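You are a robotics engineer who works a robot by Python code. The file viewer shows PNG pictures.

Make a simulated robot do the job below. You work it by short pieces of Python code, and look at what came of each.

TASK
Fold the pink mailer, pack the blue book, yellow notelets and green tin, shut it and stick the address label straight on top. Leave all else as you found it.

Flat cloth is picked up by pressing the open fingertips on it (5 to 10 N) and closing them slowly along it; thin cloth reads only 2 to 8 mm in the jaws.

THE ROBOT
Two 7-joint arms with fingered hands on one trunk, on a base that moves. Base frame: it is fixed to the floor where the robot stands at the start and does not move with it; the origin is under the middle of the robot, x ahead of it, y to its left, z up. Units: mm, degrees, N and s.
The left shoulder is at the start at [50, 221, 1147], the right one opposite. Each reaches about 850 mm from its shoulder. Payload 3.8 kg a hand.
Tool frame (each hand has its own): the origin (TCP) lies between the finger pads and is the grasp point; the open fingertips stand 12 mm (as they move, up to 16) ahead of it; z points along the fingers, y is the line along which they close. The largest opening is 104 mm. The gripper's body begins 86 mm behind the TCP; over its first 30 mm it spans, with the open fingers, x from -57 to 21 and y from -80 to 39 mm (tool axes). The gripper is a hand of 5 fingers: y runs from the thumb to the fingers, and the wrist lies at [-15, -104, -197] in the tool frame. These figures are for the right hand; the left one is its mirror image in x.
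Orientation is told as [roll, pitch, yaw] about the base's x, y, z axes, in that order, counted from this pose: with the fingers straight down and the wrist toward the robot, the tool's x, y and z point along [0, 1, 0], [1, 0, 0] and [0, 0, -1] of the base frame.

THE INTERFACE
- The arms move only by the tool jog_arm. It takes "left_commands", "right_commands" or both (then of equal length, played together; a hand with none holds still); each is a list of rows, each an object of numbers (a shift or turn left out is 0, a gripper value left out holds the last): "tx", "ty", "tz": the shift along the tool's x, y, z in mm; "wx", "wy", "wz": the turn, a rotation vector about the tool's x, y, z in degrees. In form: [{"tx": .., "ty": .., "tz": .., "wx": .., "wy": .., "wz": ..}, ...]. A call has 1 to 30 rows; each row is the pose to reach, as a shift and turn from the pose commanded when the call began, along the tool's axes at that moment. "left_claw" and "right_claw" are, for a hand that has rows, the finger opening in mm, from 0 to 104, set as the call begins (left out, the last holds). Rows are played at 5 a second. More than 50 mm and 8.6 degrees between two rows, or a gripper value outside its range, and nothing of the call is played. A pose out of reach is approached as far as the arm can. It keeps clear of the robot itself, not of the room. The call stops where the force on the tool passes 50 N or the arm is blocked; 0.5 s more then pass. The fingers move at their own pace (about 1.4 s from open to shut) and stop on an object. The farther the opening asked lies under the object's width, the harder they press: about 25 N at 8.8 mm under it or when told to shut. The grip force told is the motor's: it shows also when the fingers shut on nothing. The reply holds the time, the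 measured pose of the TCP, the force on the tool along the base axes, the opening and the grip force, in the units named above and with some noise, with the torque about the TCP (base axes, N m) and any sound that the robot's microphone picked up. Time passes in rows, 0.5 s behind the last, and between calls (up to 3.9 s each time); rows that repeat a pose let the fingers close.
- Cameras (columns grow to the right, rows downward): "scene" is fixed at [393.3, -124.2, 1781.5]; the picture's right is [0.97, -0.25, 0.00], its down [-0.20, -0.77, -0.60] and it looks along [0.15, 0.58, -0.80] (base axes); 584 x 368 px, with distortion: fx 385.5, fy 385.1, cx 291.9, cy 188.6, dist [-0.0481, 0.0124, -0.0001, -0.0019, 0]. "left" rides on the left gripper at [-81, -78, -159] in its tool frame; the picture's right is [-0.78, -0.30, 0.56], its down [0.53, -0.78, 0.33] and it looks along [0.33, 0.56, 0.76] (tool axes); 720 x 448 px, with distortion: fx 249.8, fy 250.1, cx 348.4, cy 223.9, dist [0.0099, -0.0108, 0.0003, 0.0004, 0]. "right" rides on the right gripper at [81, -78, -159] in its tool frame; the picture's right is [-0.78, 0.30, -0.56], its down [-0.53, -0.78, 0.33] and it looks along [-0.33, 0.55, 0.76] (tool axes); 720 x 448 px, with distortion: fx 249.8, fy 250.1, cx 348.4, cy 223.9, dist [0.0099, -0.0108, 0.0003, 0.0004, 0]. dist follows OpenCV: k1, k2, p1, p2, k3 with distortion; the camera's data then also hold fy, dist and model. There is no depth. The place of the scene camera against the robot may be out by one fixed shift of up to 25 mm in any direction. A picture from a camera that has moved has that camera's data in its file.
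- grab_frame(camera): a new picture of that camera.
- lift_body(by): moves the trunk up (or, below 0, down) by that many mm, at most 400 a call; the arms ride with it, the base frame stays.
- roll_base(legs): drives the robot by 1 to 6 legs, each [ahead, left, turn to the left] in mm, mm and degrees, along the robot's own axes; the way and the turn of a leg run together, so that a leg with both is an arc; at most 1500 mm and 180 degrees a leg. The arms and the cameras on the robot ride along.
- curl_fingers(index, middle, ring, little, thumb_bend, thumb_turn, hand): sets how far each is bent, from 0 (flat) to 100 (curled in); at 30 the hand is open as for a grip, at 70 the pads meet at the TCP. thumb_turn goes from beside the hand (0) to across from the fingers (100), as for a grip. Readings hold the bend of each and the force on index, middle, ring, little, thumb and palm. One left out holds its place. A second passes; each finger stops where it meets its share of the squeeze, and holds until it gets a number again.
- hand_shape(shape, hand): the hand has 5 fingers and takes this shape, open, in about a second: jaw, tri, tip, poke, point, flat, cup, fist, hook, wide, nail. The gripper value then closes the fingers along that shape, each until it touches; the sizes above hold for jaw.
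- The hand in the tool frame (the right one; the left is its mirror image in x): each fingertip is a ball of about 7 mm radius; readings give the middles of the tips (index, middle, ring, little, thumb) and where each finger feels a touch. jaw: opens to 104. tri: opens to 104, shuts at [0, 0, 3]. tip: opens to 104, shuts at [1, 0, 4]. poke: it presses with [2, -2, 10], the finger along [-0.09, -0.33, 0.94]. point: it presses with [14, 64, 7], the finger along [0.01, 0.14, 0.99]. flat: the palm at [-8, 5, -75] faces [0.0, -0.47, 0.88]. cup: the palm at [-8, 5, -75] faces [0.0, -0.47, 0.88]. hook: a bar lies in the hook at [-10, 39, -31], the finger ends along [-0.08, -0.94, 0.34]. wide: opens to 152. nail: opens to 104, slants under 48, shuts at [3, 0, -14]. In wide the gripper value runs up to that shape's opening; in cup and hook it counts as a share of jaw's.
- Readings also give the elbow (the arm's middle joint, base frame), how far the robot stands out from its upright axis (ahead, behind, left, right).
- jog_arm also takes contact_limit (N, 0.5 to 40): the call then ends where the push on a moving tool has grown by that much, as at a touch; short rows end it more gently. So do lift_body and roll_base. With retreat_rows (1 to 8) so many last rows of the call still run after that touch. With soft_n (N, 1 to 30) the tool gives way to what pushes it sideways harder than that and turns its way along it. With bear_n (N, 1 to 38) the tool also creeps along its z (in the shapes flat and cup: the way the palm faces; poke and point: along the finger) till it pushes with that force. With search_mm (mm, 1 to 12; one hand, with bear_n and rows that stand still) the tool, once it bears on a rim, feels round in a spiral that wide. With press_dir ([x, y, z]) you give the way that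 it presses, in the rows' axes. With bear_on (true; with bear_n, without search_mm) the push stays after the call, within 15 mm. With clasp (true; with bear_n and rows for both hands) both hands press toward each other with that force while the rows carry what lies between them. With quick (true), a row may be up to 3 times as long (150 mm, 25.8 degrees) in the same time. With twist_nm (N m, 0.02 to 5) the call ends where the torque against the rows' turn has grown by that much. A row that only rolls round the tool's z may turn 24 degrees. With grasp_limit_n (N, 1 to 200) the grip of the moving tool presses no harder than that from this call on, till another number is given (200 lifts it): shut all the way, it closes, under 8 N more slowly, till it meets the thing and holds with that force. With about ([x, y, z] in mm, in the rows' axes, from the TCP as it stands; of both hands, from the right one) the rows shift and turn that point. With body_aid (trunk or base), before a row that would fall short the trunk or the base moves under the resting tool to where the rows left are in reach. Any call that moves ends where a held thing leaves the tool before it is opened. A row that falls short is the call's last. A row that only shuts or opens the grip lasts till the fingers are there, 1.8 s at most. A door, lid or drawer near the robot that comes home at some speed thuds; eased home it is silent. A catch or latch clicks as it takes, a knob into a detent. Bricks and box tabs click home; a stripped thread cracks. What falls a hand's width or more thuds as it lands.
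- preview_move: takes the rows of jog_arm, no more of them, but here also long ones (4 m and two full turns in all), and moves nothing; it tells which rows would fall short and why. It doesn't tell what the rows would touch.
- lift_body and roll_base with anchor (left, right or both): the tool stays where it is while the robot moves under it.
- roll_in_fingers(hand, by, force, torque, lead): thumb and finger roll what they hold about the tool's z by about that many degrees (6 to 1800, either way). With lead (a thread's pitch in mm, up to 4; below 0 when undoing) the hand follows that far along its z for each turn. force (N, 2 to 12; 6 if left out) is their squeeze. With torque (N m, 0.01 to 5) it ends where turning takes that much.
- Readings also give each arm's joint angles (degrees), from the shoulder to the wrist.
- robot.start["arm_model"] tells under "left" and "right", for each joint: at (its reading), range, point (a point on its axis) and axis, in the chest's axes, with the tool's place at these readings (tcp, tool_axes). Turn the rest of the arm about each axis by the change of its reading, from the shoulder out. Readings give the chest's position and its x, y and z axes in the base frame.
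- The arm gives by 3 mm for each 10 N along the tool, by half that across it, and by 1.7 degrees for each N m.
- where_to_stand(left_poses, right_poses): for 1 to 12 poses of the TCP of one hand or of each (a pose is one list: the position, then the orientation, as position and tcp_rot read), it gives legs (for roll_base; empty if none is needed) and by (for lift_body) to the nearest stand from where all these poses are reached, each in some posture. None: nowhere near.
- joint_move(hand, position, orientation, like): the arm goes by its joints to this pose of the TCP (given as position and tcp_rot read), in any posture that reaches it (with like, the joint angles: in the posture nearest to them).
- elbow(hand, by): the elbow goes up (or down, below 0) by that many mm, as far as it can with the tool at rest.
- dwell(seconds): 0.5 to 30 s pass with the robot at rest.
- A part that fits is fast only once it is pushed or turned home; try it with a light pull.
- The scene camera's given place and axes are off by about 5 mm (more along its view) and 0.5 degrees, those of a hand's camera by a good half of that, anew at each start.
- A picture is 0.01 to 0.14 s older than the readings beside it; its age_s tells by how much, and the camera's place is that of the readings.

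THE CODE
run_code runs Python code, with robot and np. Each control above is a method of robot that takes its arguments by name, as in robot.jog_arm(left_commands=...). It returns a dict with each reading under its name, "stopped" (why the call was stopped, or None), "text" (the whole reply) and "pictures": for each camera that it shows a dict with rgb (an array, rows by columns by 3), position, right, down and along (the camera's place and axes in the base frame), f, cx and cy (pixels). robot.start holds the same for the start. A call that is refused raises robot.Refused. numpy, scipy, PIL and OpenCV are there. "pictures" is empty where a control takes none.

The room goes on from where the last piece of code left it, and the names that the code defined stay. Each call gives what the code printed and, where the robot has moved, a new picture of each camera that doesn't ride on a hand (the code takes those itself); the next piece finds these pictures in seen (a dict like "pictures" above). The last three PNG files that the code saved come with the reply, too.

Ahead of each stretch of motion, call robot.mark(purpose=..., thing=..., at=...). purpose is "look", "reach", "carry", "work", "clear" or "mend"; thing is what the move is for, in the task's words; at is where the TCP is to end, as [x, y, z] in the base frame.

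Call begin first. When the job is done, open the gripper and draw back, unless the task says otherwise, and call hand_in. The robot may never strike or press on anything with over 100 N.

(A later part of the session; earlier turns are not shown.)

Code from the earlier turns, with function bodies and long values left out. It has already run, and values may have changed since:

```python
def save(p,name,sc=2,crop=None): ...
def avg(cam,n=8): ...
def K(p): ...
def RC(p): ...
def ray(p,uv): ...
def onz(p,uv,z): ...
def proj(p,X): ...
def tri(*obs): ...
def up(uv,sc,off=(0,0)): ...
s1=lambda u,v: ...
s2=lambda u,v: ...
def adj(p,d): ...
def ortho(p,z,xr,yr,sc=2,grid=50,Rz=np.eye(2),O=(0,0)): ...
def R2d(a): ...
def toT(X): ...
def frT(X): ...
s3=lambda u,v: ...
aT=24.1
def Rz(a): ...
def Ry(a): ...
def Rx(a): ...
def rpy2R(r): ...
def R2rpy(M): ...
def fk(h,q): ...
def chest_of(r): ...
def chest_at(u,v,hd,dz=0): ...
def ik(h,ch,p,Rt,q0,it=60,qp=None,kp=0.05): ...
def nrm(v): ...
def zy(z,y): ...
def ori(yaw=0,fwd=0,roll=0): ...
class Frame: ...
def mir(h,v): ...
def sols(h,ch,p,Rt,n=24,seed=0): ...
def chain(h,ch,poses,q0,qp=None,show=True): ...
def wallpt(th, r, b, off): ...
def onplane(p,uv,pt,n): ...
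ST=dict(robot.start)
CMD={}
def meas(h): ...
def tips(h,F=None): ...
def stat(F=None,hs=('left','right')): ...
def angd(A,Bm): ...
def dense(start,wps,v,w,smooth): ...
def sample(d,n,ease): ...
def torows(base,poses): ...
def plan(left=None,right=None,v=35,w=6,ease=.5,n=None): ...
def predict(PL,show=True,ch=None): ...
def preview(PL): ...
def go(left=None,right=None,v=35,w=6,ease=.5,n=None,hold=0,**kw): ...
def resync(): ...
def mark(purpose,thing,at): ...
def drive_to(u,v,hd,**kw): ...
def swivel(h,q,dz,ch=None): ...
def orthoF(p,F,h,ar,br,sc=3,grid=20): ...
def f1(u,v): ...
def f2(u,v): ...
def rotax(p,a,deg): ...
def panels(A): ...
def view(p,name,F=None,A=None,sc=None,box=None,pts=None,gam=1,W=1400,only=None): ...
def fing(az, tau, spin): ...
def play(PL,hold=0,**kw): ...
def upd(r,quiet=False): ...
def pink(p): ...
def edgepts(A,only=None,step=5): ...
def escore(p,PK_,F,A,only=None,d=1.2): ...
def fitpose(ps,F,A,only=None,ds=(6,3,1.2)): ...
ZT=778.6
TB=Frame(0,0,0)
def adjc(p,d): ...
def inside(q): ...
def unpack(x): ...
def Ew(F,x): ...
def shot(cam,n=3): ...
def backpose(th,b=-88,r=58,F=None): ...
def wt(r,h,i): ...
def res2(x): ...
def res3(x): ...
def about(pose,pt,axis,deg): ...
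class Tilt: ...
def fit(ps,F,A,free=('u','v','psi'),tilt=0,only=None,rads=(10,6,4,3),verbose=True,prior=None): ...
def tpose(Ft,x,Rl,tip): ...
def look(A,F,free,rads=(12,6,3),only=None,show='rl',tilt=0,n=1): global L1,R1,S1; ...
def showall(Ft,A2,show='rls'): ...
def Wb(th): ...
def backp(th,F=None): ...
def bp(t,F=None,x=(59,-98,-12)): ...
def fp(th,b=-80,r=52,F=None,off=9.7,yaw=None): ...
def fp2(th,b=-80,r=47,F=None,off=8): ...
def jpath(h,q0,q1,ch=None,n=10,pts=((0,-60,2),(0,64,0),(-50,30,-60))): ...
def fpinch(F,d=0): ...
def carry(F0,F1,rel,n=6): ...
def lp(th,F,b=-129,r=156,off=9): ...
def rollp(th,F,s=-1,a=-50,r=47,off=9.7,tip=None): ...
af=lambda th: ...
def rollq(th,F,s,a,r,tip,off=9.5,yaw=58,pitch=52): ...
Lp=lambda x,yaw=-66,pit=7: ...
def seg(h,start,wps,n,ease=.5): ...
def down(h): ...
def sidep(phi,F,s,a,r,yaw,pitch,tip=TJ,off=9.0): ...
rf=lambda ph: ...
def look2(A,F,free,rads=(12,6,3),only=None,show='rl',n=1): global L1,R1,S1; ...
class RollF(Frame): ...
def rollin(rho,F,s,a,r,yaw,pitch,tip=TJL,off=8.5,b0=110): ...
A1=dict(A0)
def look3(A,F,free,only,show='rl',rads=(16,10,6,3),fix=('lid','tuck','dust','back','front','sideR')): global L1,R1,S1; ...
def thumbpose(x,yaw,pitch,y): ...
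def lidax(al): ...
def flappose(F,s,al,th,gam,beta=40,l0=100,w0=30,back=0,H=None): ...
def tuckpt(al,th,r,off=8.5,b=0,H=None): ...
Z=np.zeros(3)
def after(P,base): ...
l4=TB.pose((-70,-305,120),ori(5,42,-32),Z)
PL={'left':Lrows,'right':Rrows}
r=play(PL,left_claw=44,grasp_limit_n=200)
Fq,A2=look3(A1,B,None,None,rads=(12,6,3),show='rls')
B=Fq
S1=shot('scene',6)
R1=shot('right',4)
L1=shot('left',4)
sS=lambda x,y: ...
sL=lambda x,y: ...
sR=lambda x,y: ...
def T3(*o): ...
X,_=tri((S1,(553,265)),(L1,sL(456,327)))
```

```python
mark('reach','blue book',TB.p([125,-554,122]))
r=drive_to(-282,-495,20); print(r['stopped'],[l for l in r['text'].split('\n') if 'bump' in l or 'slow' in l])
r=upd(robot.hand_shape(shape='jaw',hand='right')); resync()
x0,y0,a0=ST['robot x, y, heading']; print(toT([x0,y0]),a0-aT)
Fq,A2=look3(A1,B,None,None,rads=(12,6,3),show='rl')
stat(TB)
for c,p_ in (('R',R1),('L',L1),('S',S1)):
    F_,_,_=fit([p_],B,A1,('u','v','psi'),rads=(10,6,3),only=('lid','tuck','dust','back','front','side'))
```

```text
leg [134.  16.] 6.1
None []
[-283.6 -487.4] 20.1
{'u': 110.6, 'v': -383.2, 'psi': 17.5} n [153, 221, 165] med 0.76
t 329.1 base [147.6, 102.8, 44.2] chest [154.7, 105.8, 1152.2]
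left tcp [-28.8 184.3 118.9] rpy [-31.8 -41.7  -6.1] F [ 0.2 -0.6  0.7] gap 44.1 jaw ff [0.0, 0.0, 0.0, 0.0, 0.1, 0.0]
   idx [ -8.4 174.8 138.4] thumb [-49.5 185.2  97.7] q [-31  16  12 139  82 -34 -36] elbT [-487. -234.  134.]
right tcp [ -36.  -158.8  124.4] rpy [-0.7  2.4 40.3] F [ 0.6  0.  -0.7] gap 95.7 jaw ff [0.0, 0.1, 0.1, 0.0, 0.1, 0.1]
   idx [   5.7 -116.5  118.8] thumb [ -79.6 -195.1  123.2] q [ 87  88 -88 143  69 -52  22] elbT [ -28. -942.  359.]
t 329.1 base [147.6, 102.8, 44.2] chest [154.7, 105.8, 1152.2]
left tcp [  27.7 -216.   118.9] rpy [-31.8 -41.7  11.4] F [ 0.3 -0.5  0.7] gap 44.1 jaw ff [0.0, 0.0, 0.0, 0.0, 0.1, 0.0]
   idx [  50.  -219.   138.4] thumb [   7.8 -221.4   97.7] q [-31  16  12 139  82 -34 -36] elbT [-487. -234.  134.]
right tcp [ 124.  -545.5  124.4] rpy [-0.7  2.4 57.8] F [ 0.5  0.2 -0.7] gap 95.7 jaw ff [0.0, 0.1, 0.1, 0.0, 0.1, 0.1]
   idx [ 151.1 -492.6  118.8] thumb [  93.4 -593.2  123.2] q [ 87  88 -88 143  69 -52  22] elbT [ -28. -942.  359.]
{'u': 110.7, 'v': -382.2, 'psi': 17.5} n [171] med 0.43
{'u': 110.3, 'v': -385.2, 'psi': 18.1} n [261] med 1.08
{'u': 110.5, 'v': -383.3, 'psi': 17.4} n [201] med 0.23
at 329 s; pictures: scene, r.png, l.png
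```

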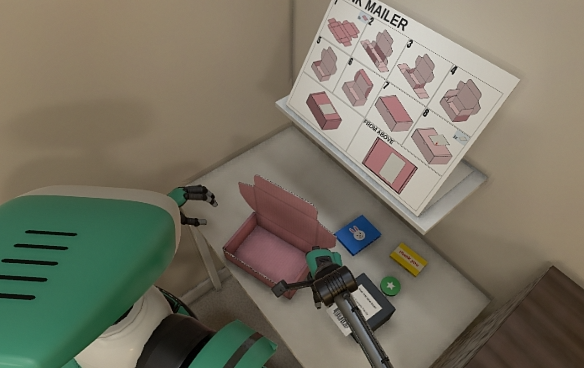

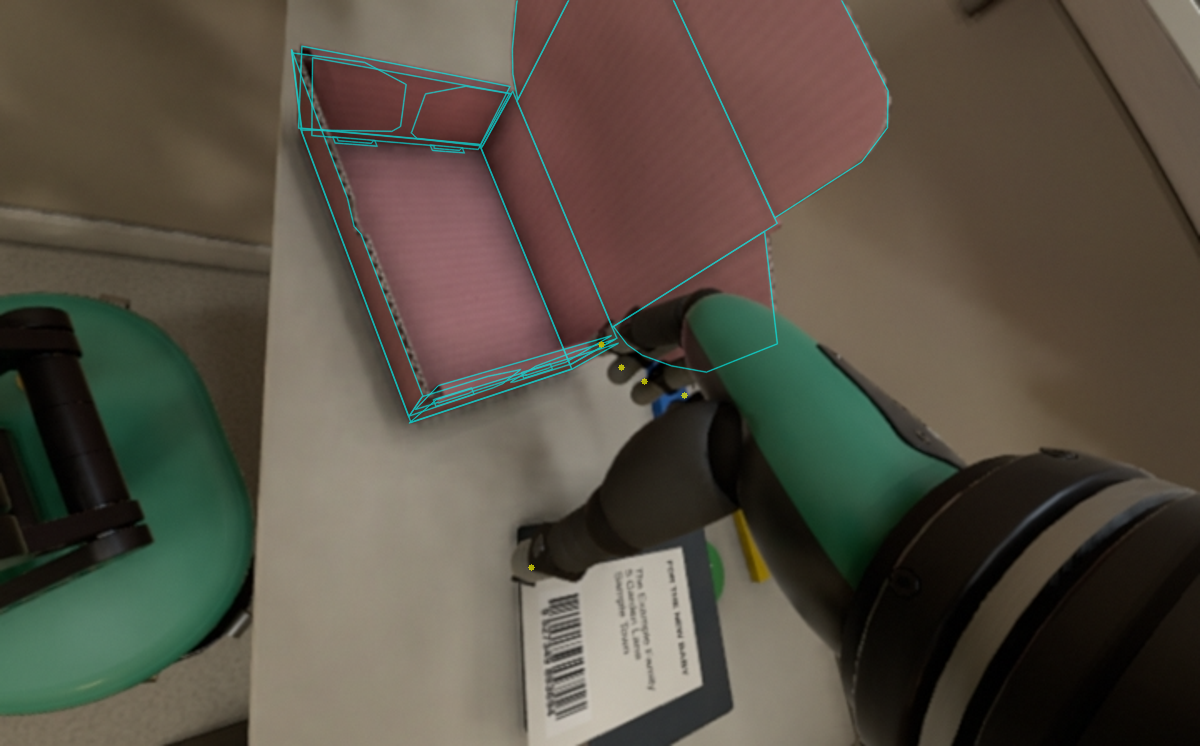

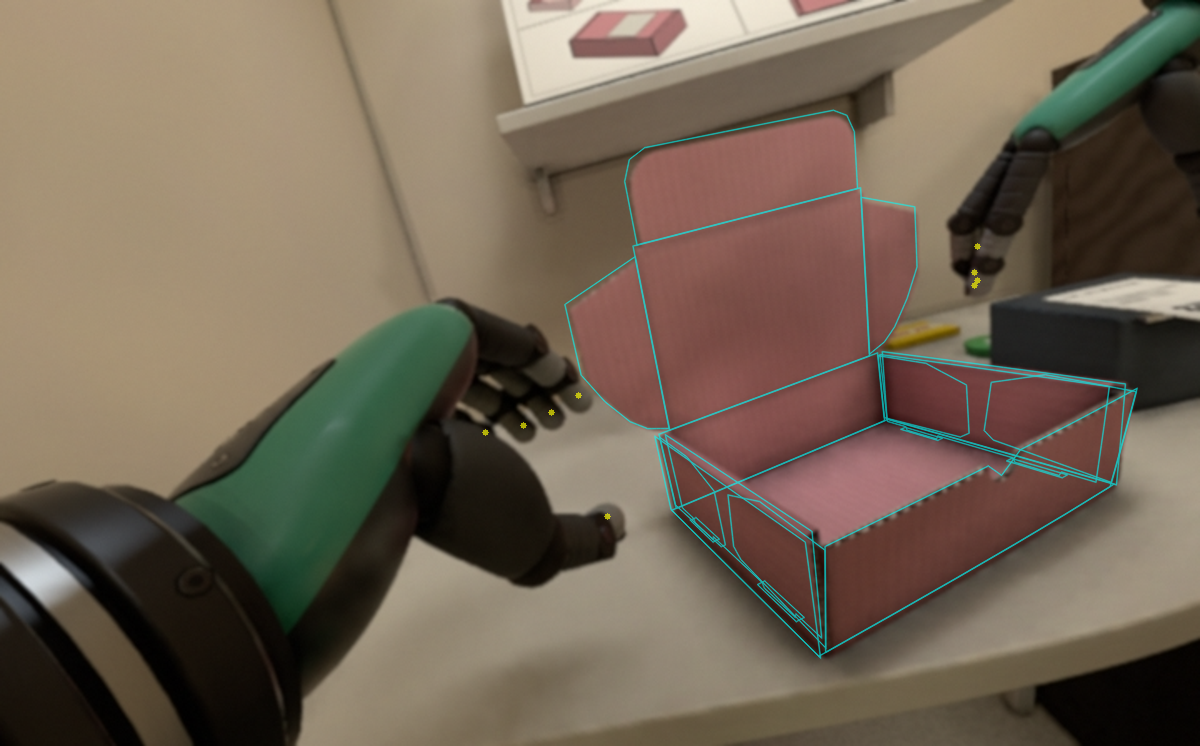

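```python
B=Frame(110.6,-383.0,17.5)
from scipy.spatial import cKDTree
def handsph(h,g):
    yt=g/2+7; c=104-g; S=[]
    for x in (6,-11,-28): S+=[(x,yt,3,8),(x,yt+6+c*.1,-15,9),(x,62-c*.25,-38,10),(x,48-c*.12,-58,11),(x,30,-78,13)]
    S+=[(-43,yt-2,-17,8),(-45,55-c*.25,-42,10),(-45,27,-80,13)]
    S+=[(0,-yt,2,8),(0,-yt-c*.1,-22,10),(0,-50+c*.17,-50,15),(0,-35,-85,22)]
    S+=[(-3,5,-100,26),(-32,5,-100,26),(-15,-25,-125,32),(-15,-60,-155,36),(-15,-104,-197,45),(81,-78,-159,28),(45,-85,-175,15)]
    S=np.array(S,float)
    if h=='left': S[:,0]*=-1
    return S
def cloud(F,A,only=None,skip=(),st=5):
    X=[];N=[]
    for n,P_ in panels(A).items():
        if n.startswith('slot') or n[0]=='e' or any(n.startswith(s_) for s_ in skip): continue
        if only and not any(n.startswith(o) for o in only): continue
        c=P_.mean(0)
        for a,b in zip(P_,np.roll(P_,-1,0)):
            m=int(np.linalg.norm(b-a)/st)+2; k=int(max(np.linalg.norm(a-c),np.linalg.norm(b-c))/st)+2
            e=np.linspace(a,b,m)
            for t in np.linspace(0,1,k): X.append(c+(e-c)*t); N+=[n]*m
    X=np.concatenate(X); return cKDTree(X@F.R.T+F.o),N
OBS={'shelf':([288,-669,332],[510,-183,700]),'bracket':([440,-640,280],[510,-590,332]),'printer':([140,-711,0],[255,-589,72]),'label':([107,-690,70],[227,-606,76]),'cab':([149,-1500,-800],[500,-877,288]),'wallL':([-2000,10,-800],[600,100,1500]),'wallB':([510,-2000,-800],[600,100,1500]),'table':([0,-853,-30],[500,0,0])}
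def clear(PL,g=104,held=None,box=None,skip=(),show=True,out=None):
    out=out or predict(PL,show=show); res={}
    for h,ps in PL.items():
        S=handsph(h,g)
        if held is not None: S=np.r_[S,held]
        Q,E,W=out[h]; best={}
        for i,(p,Rm) in enumerate(ps):
            X=p+S[:,:3]@Rm.T; XT=TB.inv(X); rr=S[:,3]
            fa=np.linspace(E[i],W[i],9); XT2=np.r_[XT,fa]; rr2=np.r_[rr,[55,45,38,35,35,35,35,35,40]]
            for n,(lo,hi) in OBS.items():
                if n in skip: continue
                d=np.linalg.norm(np.maximum(0,np.maximum(np.array(lo)-XT2,XT2-np.array(hi))),axis=1)-rr2; j=d.argmin()
                if d[j]<best.get(n,(1e9,))[0]: best[n]=(round(d[j]),i,j)
            bx=box[i] if isinstance(box,list) else box
            if bx is not None:
                d,k=bx[0].query(np.array([TB.p(x) for x in XT2])); d=d-rr2-1.5
                for j in np.where(d<40)[0]:
                    n=bx[1][k[j]]
                    if d[j]<best.get(n,(1e9,))[0]: best[n]=(round(d[j]),i,int(j))
        res[h]=best
        print(h,{n:tuple(int(z) for z in v) for n,v in best.items() if v[0]<45},'maxdq',np.abs(np.diff(Q,axis=0)).max().round())
    return res
def spl(h,wps,n=None,v=38,w=6.5,ease=.5,sm=14):
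    from scipy.ndimage import gaussian_filter1d
    d=dense(CMD[h] if isinstance(h,str) else h,wps,v,w,0); P_=np.array([p for p,_ in d]); k=sm*4
    Pp=np.r_[2*P_[0]-P_[min(k,len(P_)-1):0:-1],P_,2*P_[-1]-P_[-2:-k-2:-1]]; k0=min(k,len(P_)-1)
    Ps=gaussian_filter1d(Pp,sm,axis=0,mode='nearest')[k0:k0+len(P_)]; Ps[-1]=P_[-1]
    d=[(p,R_) for p,(_,R_) in zip(Ps,d)]
    return sample(d,n or int(np.ceil((len(d)-1)/20*(1+ease*.3))),ease)
A1['front']=86
CL=cloud(B,A1)
wp=[TB.pose((165,-600,108),ori(58,0),Z),TB.pose((265,-610,102),ori(60,0),Z),TB.pose((325,-565,72),ori(72,0),Z),TB.pose((351,-484,45),ori(87.7,0),Z)]
PL={'right':spl('right',wp)}
clear(PL,box=CL);
```

```text
pred right 11 rows; err 0.0 q [ 82  46 -86  68 114 -55 -58] elb [ 106. -785.  309.] elb v -955.0 -785.0 wr v max -589.0 wr [ 362. -589.  242.]
right {'shelf': (11, 6, 26), 'bracket': (42, 10, 26), 'printer': (11, 5, 18), 'label': (16, 4, 18), 'cab': (30, 7, 30), 'table': (34, 10, 0), 'dustR': (22, 0, 12)} maxdq 11.0
at 329 s; pictures: none, as the robot has not moved
```

```python
PL={'right':spl('right',wp,v=28,w=5.5)}
mark('reach','blue book',TB.p([351,-483,12]))
r=play(PL); print(r['stopped'])
R1=shot('right',3); stat(TB,('right',))
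def rect(c,L,W_,ang,hh):
    F=Frame(c[0],c[1],ang); return np.array([F.p([a*L/2,b*W_/2,h_]) for h_ in hh for a,b in ((1,1),(1,-1),(-1,-1),(-1,1))])
view(R1,'r.png',pts=np.r_[rect((354.5,-482),111,84,-2.3,(0,14)),tips('right')],box=(220,100,560,420),W=1100,gam=.8);
```

```text
right off 2.0 mm 0.3 deg, force 1.1
None
t 332.8 base [147.6, 102.8, 44.2] chest [155.6, 106.0, 1149.9]
right tcp [ 349.7 -482.8   45.9] rpy [-0.  -0.3 87.6] F [0.7 0.5 0.7] gap 101.6 jaw ff [0.1, 0.0, 0.1, 0.1, 0.0, 0.0]
   idx [ 346.9 -423.2   43.1] thumb [ 346.7 -541.9   43.3] q [ 82  46 -85  69 113 -55 -57] elbT [ 105. -787.  308.]
at 333 s; pictures: scene, r.png
```

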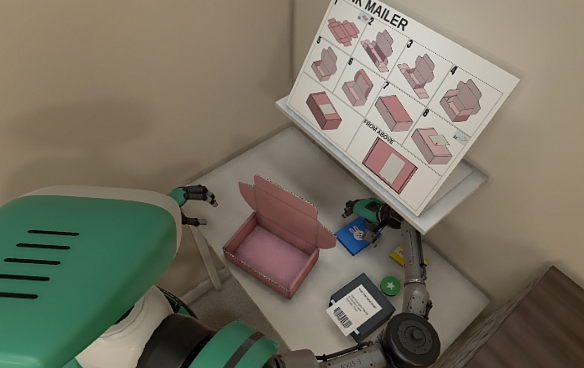

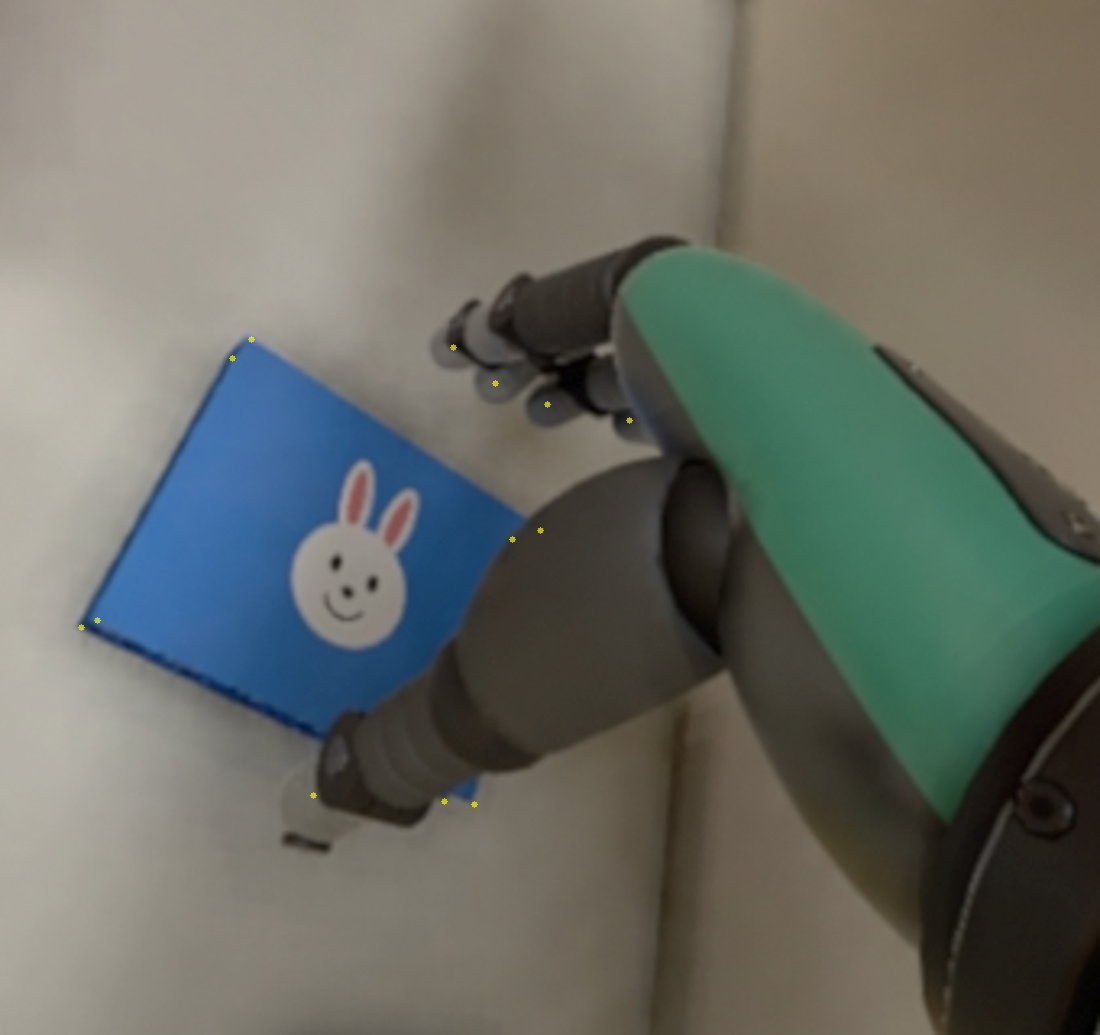

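```python
gp=TB.pose((350,-481,13),ori(87.7,0),Z)
r=play({'right':seg('right',CMD['right'],[gp],4,.6)}); print(r['stopped'],ST['right_force'],tips('right',TB).round(1))
r=play({'right':[CMD['right']]},right_claw=70,grasp_limit_n=16); print(r['stopped'],ST['right_force'],ST['right_finger_gap'],ST['right_finger forces'],tips('right',TB).round(1))
```

```text
right off 3.5 mm 0.4 deg, force 0.6
None [-0.4, 0.4, -0.3] [[ 345.4 -422.6   12.9]
 [ 362.5 -423.8   11.3]
 [ 378.6 -423.4   16.1]
 [ 393.4 -427.7   35.1]
 [ 345.  -541.3   13.1]]
None [0.2, 0.3, 0.0] 77.7 [10.0, 4.3, 2.2, 0.0, 16.6, 0.0] [[ 344.8 -437.4   11.5]
 [ 361.4 -438.3   12.1]
 [ 378.6 -436.8   16.3]
 [ 392.4 -442.2   28. ]
 [ 345.3 -529.8   13.1]]
at 335 s; pictures: scene
```

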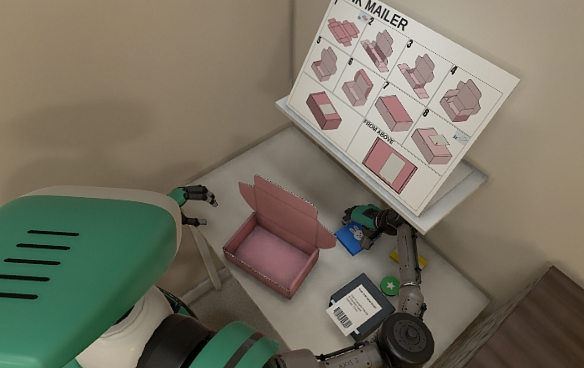

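```python
p,Rm=meas('right'); print(TB.inv(p).round(1), TB.inv(CMD['right'][0]).round(1))
for t_,c_ in zip(ST['right_touch'],ST['right_fingertips']):
    if t_ is not None: print(TB.inv(p+Rm@np.array(t_)).round(1),(np.array(t_)-c_).round(1))
R1=shot('right',3); L1=shot('left',3); S1=shot('scene',3)
view(R1,'r.png',pts=np.r_[rect((354,-483),111,84,-2.3,(0,14)),tips('right')],box=(220,100,560,420),W=1100,gam=.8);
```

```text
[ 348.2 -482.2   15.7] [ 348.2 -482.2   15.7]
[ 342.9 -439.9   15.8] [ 1.8 -2.5 -4.3]
[ 360.9 -442.1   13.8] [ 0.3 -3.8 -1.7]
[ 377.4 -442.2   15.6] [ 0.9 -5.4  0.7]
[ 345.4 -524.    16. ] [ 0.1  5.9 -2.9]
at 335 s; pictures: r.png
```

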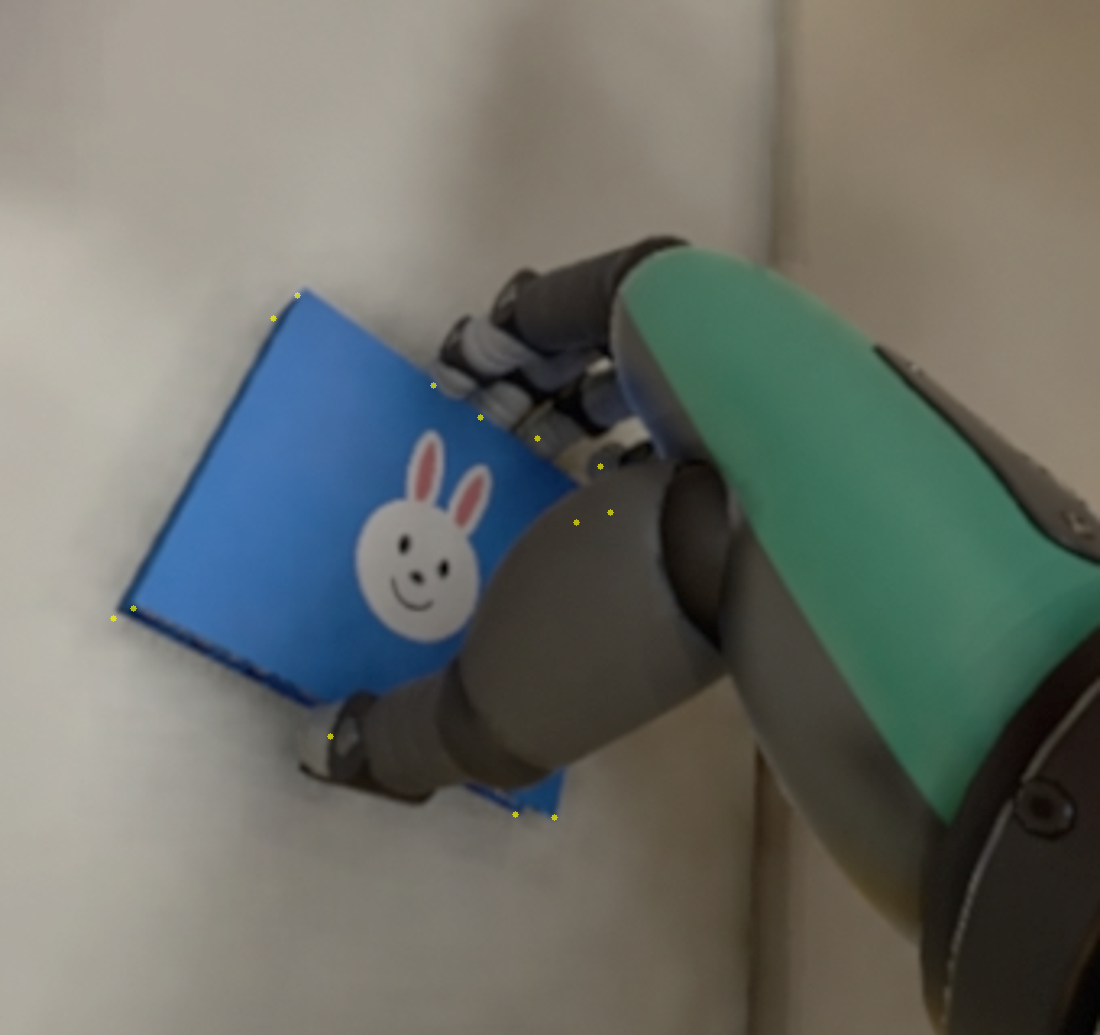

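```python
hb=np.array([(x,y,8,8) for x in (-54,-30,-6,18,42) for y in (-34,34)],float)
wp=[TB.pose((348,-484,45),ori(87.7,0),Z),TB.pose((335,-565,84),ori(74,0),Z),TB.pose((290,-615,106),ori(62,0),Z),TB.pose((170,-615,110),ori(62,0),Z),TB.pose((100,-530,110),ori(85,0),Z),B.pose((-22,-40,104),ori(90,0),Z),B.pose((-4,0,88),ori(90,0),Z),B.pose((-3,0,32),ori(90,0),Z)]
PL={'right':spl('right',wp,v=26,w=5,sm=10)}
clear(PL,g=82,held=hb,box=CL);
```

```text
pred right 29 rows; err 0.0 q [ 80  48 -93 111  91 -46 -31] elb [  99. -797.  297.] elb v -960.0 -785.0 wr v max -479.0 wr [ 153. -479.  229.]
right {'shelf': (1, 7, 26), 'printer': (8, 7, 37), 'label': (14, 9, 37), 'cab': (28, 5, 40), 'table': (12, 0, 37), 'dustR': (32, 15, 16), 'sideR': (24, 20, 35), 'inR': (23, 21, 29), 'front': (18, 27, 38), 'lid': (13, 25, 30), 'tuck': (10, 28, 26), 'inL': (35, 28, 2), 'back': (10, 28, 29), 'base': (13, 28, 31)} maxdq 7.0
at 335 s; pictures: none, as the robot has not moved
```

```python
wp=[TB.pose((348,-484,42),ori(87.7,0),Z),TB.pose((345,-570,58),ori(74,0),Z),TB.pose((328,-628,96),ori(60,0),Z),TB.pose((275,-632,110),ori(56,0),Z),TB.pose((170,-612,112),ori(62,0),Z),TB.pose((100,-530,110),ori(85,0),Z),B.pose((-24,-40,104),ori(90,0),Z),B.pose((-7,0,88),ori(90,0),Z),B.pose((-5,0,32),ori(90,0),Z)]
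PL={'right':spl('right',wp,v=28,w=5.5,sm=10)}
clear(PL,g=82,held=hb,box=CL);
```

```text
pred right 29 rows; err 0.0 q [ 80  48 -92 112  91 -46 -31] elb [  98. -798.  296.] elb v -960.0 -785.0 wr v max -480.0 wr [ 152. -480.  229.]
right {'shelf': (20, 7, 26), 'printer': (14, 8, 37), 'label': (17, 10, 37), 'cab': (23, 6, 41), 'table': (11, 0, 37), 'dustR': (31, 16, 16), 'sideR': (25, 20, 35), 'front': (16, 27, 38), 'inR': (23, 21, 29), 'lid': (15, 25, 29), 'tuck': (12, 28, 26), 'inL': (35, 28, 2), 'back': (12, 28, 29), 'base': (13, 28, 31)} maxdq 8.0
at 335 s; pictures: none, as the robot has not moved
```

```python
mark('carry','blue book',B.p([-5,0,19]))
r=play({'right':seg('right',CMD['right'],[wp[0]],3,.4)})
print(r['stopped'],ST['right_force'],ST['right_finger_gap'],ST['right_finger forces'])
if not r['stopped'] and ST['right_finger forces'][4]>8:
    PL={'right':spl('right',wp[1:-1],v=28,w=5.5,sm=10)}
    r=play(PL); print(r['stopped'],ST['right_force'],ST['right_finger_gap'],ST['right_finger forces'])
Fq,A2=look3(A1,B,None,None,rads=(8,5,3),show='rl')
```

```text
right off 1.7 mm 0.4 deg, force 0.8
None [0.1, 0.4, -0.7] 76.8 [10.2, 4.2, 2.0, 0.1, 16.5, 0.0]
  right off 4.7 mm 0.5 deg, force 1.5
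None [0.3, 0.1, -1.5] 74.8 [9.6, 4.0, 2.5, 0.1, 16.0, 0.0]
{'u': 111.5, 'v': -384.2, 'psi': 17.2} n [114, 176, 192] med 1.00
t 341.8 base [147.6, 102.8, 44.2] chest [155.3, 104.7, 1152.0]
left tcp [-30.2 185.6 118.9] rpy [-31.8 -41.7  -5.8] F [0.8 0.5 0.3] gap 44.1 jaw ff [0.1, 0.1, 0.0, 0.0, 0.1, 0.1]
   idx [ -9.7 176.2 138.4] thumb [-50.8 186.3  97.7] q [-31  16  12 139  81 -34 -36] elbT [-487. -235.  134.]
right tcp [-5.  4. 85.] rpy [ 0.2  0.4 90.4] F [ 0.3 -0.1 -1.5] gap 74.8 jaw ff [9.6, 4.0, 2.5, 0.1, 16.0, 0.0]
   idx [-10.8  48.6  80.3] thumb [ -5.6 -43.7  82.9] q [ 86  49 -91 115  94 -51 -27] elbT [ 102. -800.  321.]
at 342 s; pictures: scene, r.png, l.png
```

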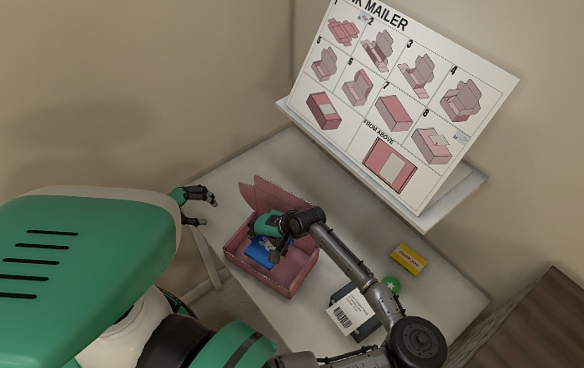

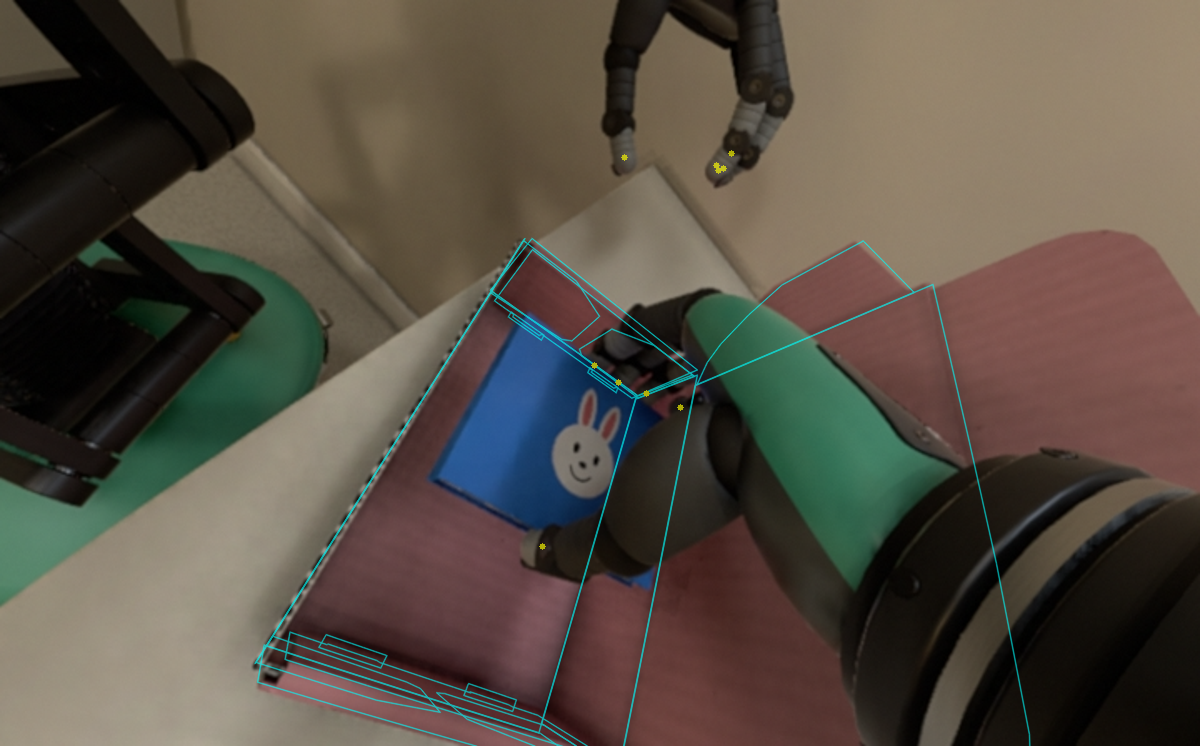

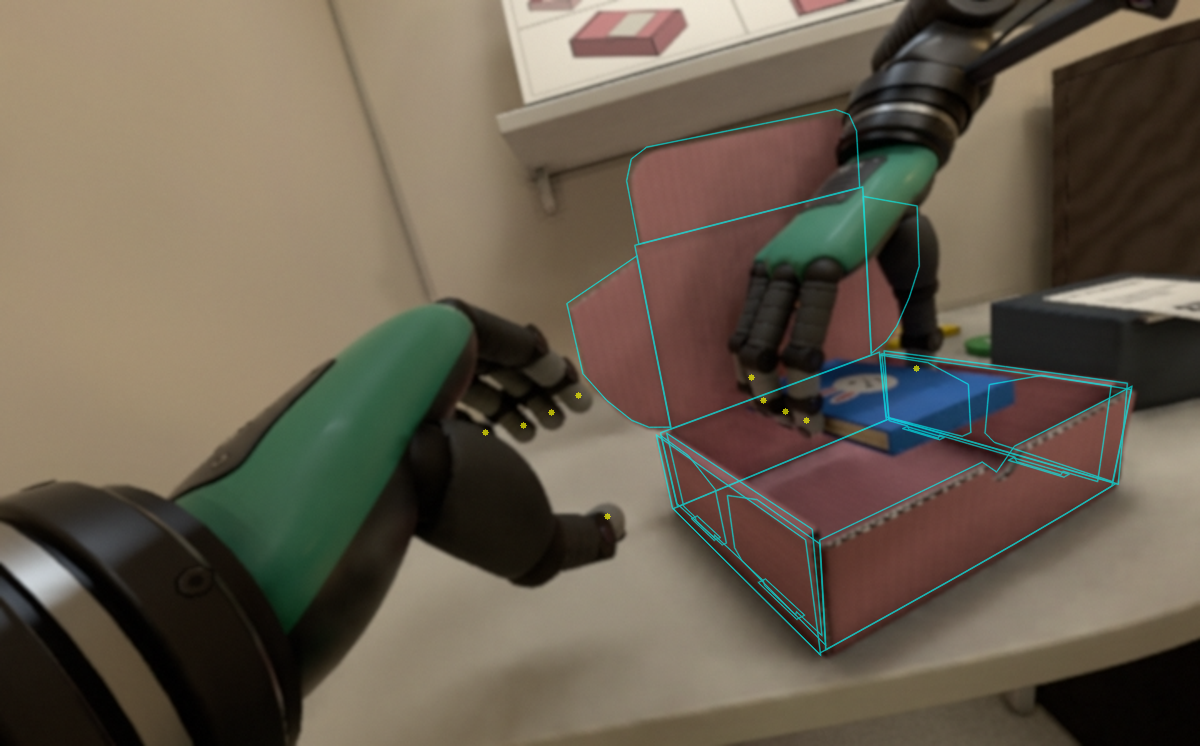

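```python
r=play({'right':seg('right',CMD['right'],[B.pose((-5,0,29),ori(90,0),Z)],5,.6)})
print(r['stopped'],B.inv(meas('right')[0]).round(1),ST['right_force'])
r=play({'right':seg('right',CMD['right'],[B.pose((-4,0,15),ori(90,0),Z)],4,0)},contact_limit=2.5)
print(r['stopped'],B.inv(meas('right')[0]).round(1),ST['right_force'])
```

```text
right off 4.4 mm 0.4 deg, force 0.5
None [-7.4 -3.3 30.5] [0.3, 0.4, 0.0]
STOPPED: stopped in row 4 (right hand): the force on the tool changed by as much as was asked; the commanded pose now lies on the row's line, as far along as the tool got
  > stopped in row 4 (right hand): the force on the tool changed by as much as was asked; the commanded pose now lies on the row's line, as far along as the tool got
stopped in row 4 (right hand): the force on the tool changed by as much as was asked; the commanded pose now lies on the row's line, as far along as the tool got [-2.6  0.2 15.7] [0.2, 0.6, 0.8]
at 345 s; pictures: scene
```

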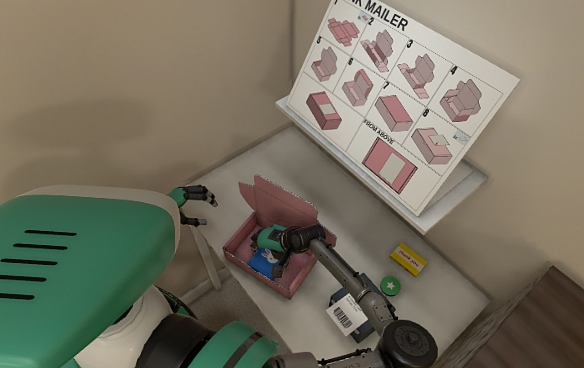

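```python
resync()
p0=CMD['right']; c0=B.inv(p0[0])
wpo=[B.pose((c0[0]-2,c0[1],60),ori(90,0),Z),B.pose((-22,-10,100),ori(86,0),Z),TB.pose((100,-530,108),ori(70,0),Z),TB.pose((170,-610,108),ori(50,0),Z),TB.pose((290,-632,104),ori(30,0),Z),TB.pose((360,-634,66),ori(14,0),Z),TB.pose((410,-626,42),ori(6.3,0),Z)]
rows=spl('right',wpo,v=30,w=6,sm=10)
PL={'right':rows}
clear(PL,g=94,box=CL);
```

```text
pred right 24 rows; err 0.0 q [ 84  63 -92  88  53 -49  55] elb [  68. -860.  328.] elb v -960.0 -796.0 wr v max -479.0 wr [ 308. -652.  239.]
right {'shelf': (27, 19, 26), 'printer': (13, 18, 18), 'label': (18, 16, 18), 'cab': (28, 23, 30), 'wallB': (27, 23, 11), 'table': (20, 0, 10), 'base': (17, 0, 10), 'inL': (31, 0, 1), 'lid': (14, 0, 23), 'back': (22, 0, 15), 'inR': (27, 5, 18), 'tuck': (10, 0, 26), 'sideR': (27, 6, 18), 'dustR': (31, 11, 12)} maxdq 6.0
at 345 s; pictures: none, as the robot has not moved
```

```python
mark('clear','blue book',wpo[1][0])
r=play({'right':[CMD['right']]*2+rows[:7]},right_claw=95); print(r['stopped'])
mark('reach','yellow notelets',TB.p([411,-626,11]))
r=play({'right':rows[7:]},right_claw=82); print(r['stopped'])
R1=shot('right',3); S1=shot('scene',3); stat(TB,('right',))
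view(R1,'r.png',pts=np.r_[rect((411,-630),57,90,6.3,(0,11)),tips('right')],box=(200,100,560,440),W=1100,gam=.8);
view(S1,'s.png',B,A1,box=(200,160,440,350),W=1200);
```

```text
right off 2.5 mm 0.5 deg, force 0.6
None
  right off 4.5 mm 0.5 deg, force 0.7
None
t 351.9 base [147.6, 102.8, 44.2] chest [154.3, 104.8, 1151.0]
right tcp [ 408.3 -622.2   40.3] rpy [0.1 0.4 6.5] F [-0.4  0.5 -0.2] gap 84.4 jaw ff [0.0, 0.1, 0.0, 0.1, 0.1, 0.1]
   idx [ 455.2 -610.8   36.6] thumb [ 359.  -627.4   37.6] q [ 84  62 -92  88  54 -50  55] elbT [  69. -858.  325.]
at 352 s; pictures: scene, r.png, s.png
```

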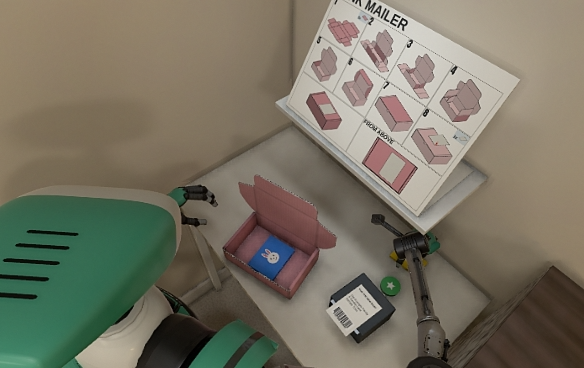

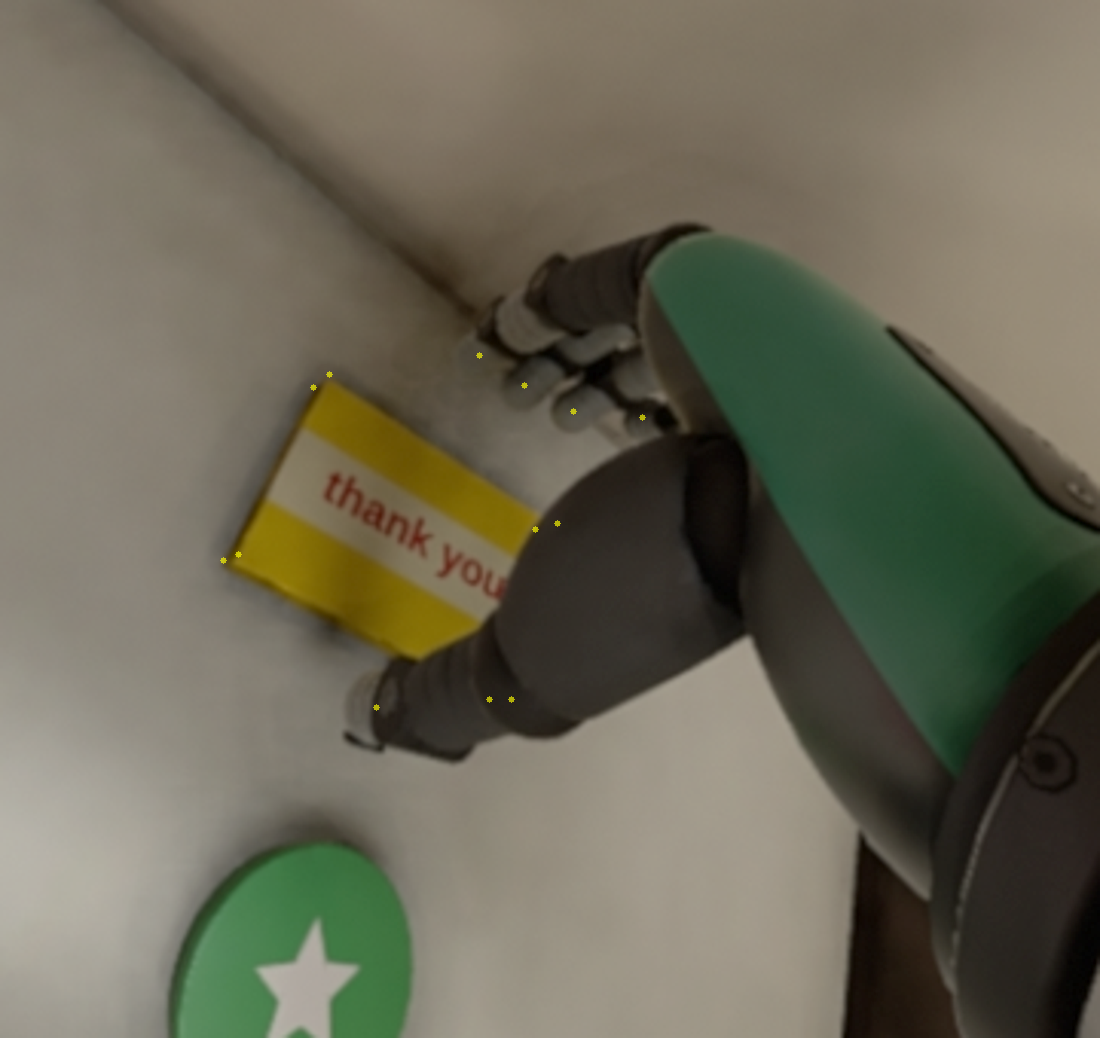

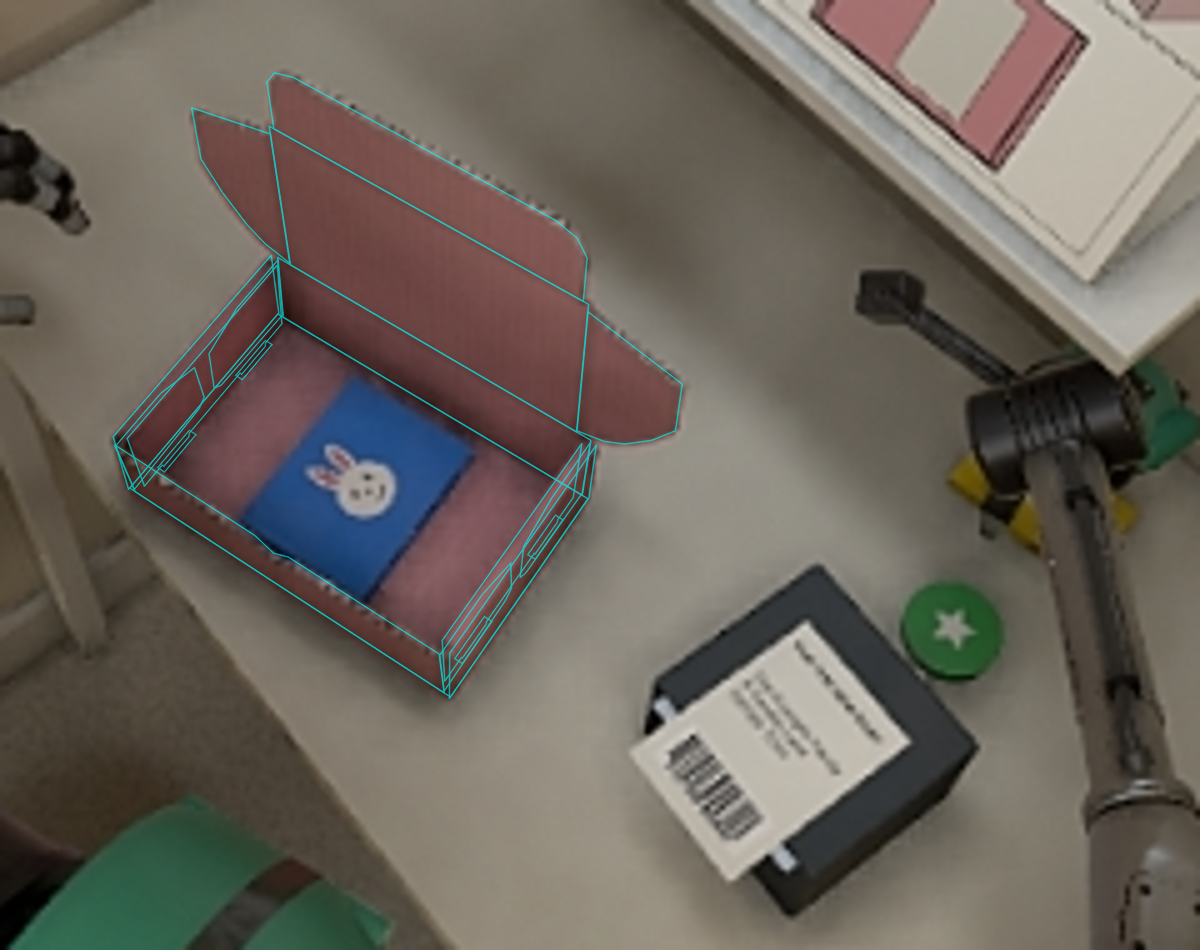

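```python
r=play({'right':seg('right',CMD['right'],[TB.pose((411,-627,17),ori(6.3,0),Z)],3,.5)})
r=play({'right':seg('right',CMD['right'],[TB.pose((411,-627,9),ori(6.3,0),Z)],3,0)},contact_limit=2.5); print(r['stopped'],ST['right_force'],TB.inv(meas('right')[0]).round(1),tips('right',TB).round(1))
r=play({'right':[CMD['right']]},right_claw=46,grasp_limit_n=12); print(r['stopped'],ST['right_force'],ST['right_finger_gap'],ST['right_finger forces'],tips('right',TB).round(1))
p,Rm=meas('right'); print(TB.inv(p).round(1))
for t_,c_ in zip(ST['right_touch'],ST['right_fingertips']):
    if t_ is not None: print(TB.inv(p+Rm@np.array(t_)).round(1),(np.array(t_)-c_).round(1))
```

```text
STOPPED: stopped in row 3 (right hand): the force on the tool changed by as much as was asked; the commanded pose now lies on the row's line, as far along as the tool got
  > stopped in row 3 (right hand): the force on the tool changed by as much as was asked; the commanded pose now lies on the row's line, as far along as the tool got
stopped in row 3 (right hand): the force on the tool changed by as much as was asked; the commanded pose now lies on the row's line, as far along as the tool got [-1.2, -0.3, 1.4] [ 411.9 -627.2   12.7] [[ 453.9 -616.3    8.3]
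 [ 458.7 -633.     9.4]
 [ 464.  -649.9   12.6]
 [ 465.9 -662.9   27.9]
 [ 371.6 -631.8    9.3]]
  right off 1.8 mm 0.1 deg, force 1.1
None [-0.1, -0.2, 1.1] 56.9 [1.5, 0.3, 0.1, 0.0, 1.9, 0.0] [[ 444.4 -618.6   10.7]
 [ 447.3 -635.2    9.9]
 [ 448.2 -651.8   14.6]
 [ 449.3 -665.8   26.1]
 [ 374.8 -632.3   11.3]]
[ 411.4 -628.1   14.1]
[ 439.6 -618.9    9.3] [ 0.3 -4.8  1.3]
[ 378.2 -630.6    7.8] [1.3 3.5 3.5]
at 355 s; pictures: scene
```

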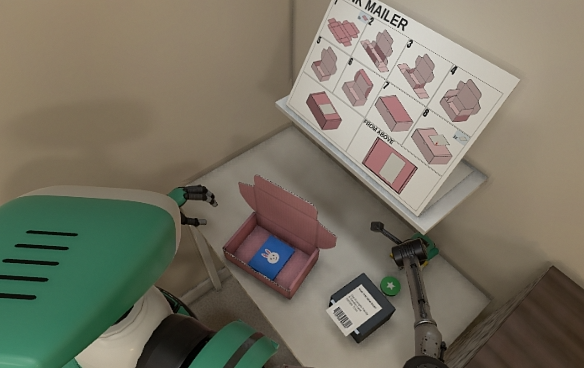

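```python
r=play({'right':[CMD['right']]*4},bear_n=4); print(r['stopped'],ST['right_force'],ST['right_finger_gap'],ST['right_finger forces'],tips('right',TB).round(1))
def touches(h,F):
    p,Rm=meas(h); print('tcp',F.inv(p).round(1))
    for t_,c_,f_ in zip(r.get(h+'_touch') or [],ST[h+'_fingertips'],ST[h+'_finger forces']):
        if t_ is not None: print(F.inv(p+Rm@np.array(t_)).round(1),(np.array(t_)-c_).round(1),f_)
touches('right',TB)
R1=shot('right',3)
view(R1,'r.png',pts=np.r_[rect((410,-631),57,90,6.3,(0,9)),tips('right')],box=(240,140,480,380),W=1100,gam=.7);
```

```text
None [1.1, 0.4, 4.5] 51.7 [6.3, 3.8, 1.9, 0.0, 15.2, 0.0] [[ 444.  -618.3   11.1]
 [ 446.3 -635.    10.1]
 [ 447.2 -652.2   14.1]
 [ 446.9 -665.9   26.6]
 [ 376.9 -630.5   10.5]]
tcp [ 411.8 -628.1   13.9]
[ 438.4 -619.4   10.3] [-0.5 -5.7  0.7] 6.3
[ 440.4 -636.2    9.8] [-0.5 -6.   0.2] 3.8
[ 441.7 -653.4   12.9] [-0.6 -5.6  1.1] 1.9
[ 380.2 -630.8    8.6] [-0.7  3.3  1.9] 15.2
at 356 s; pictures: scene, r.png
```

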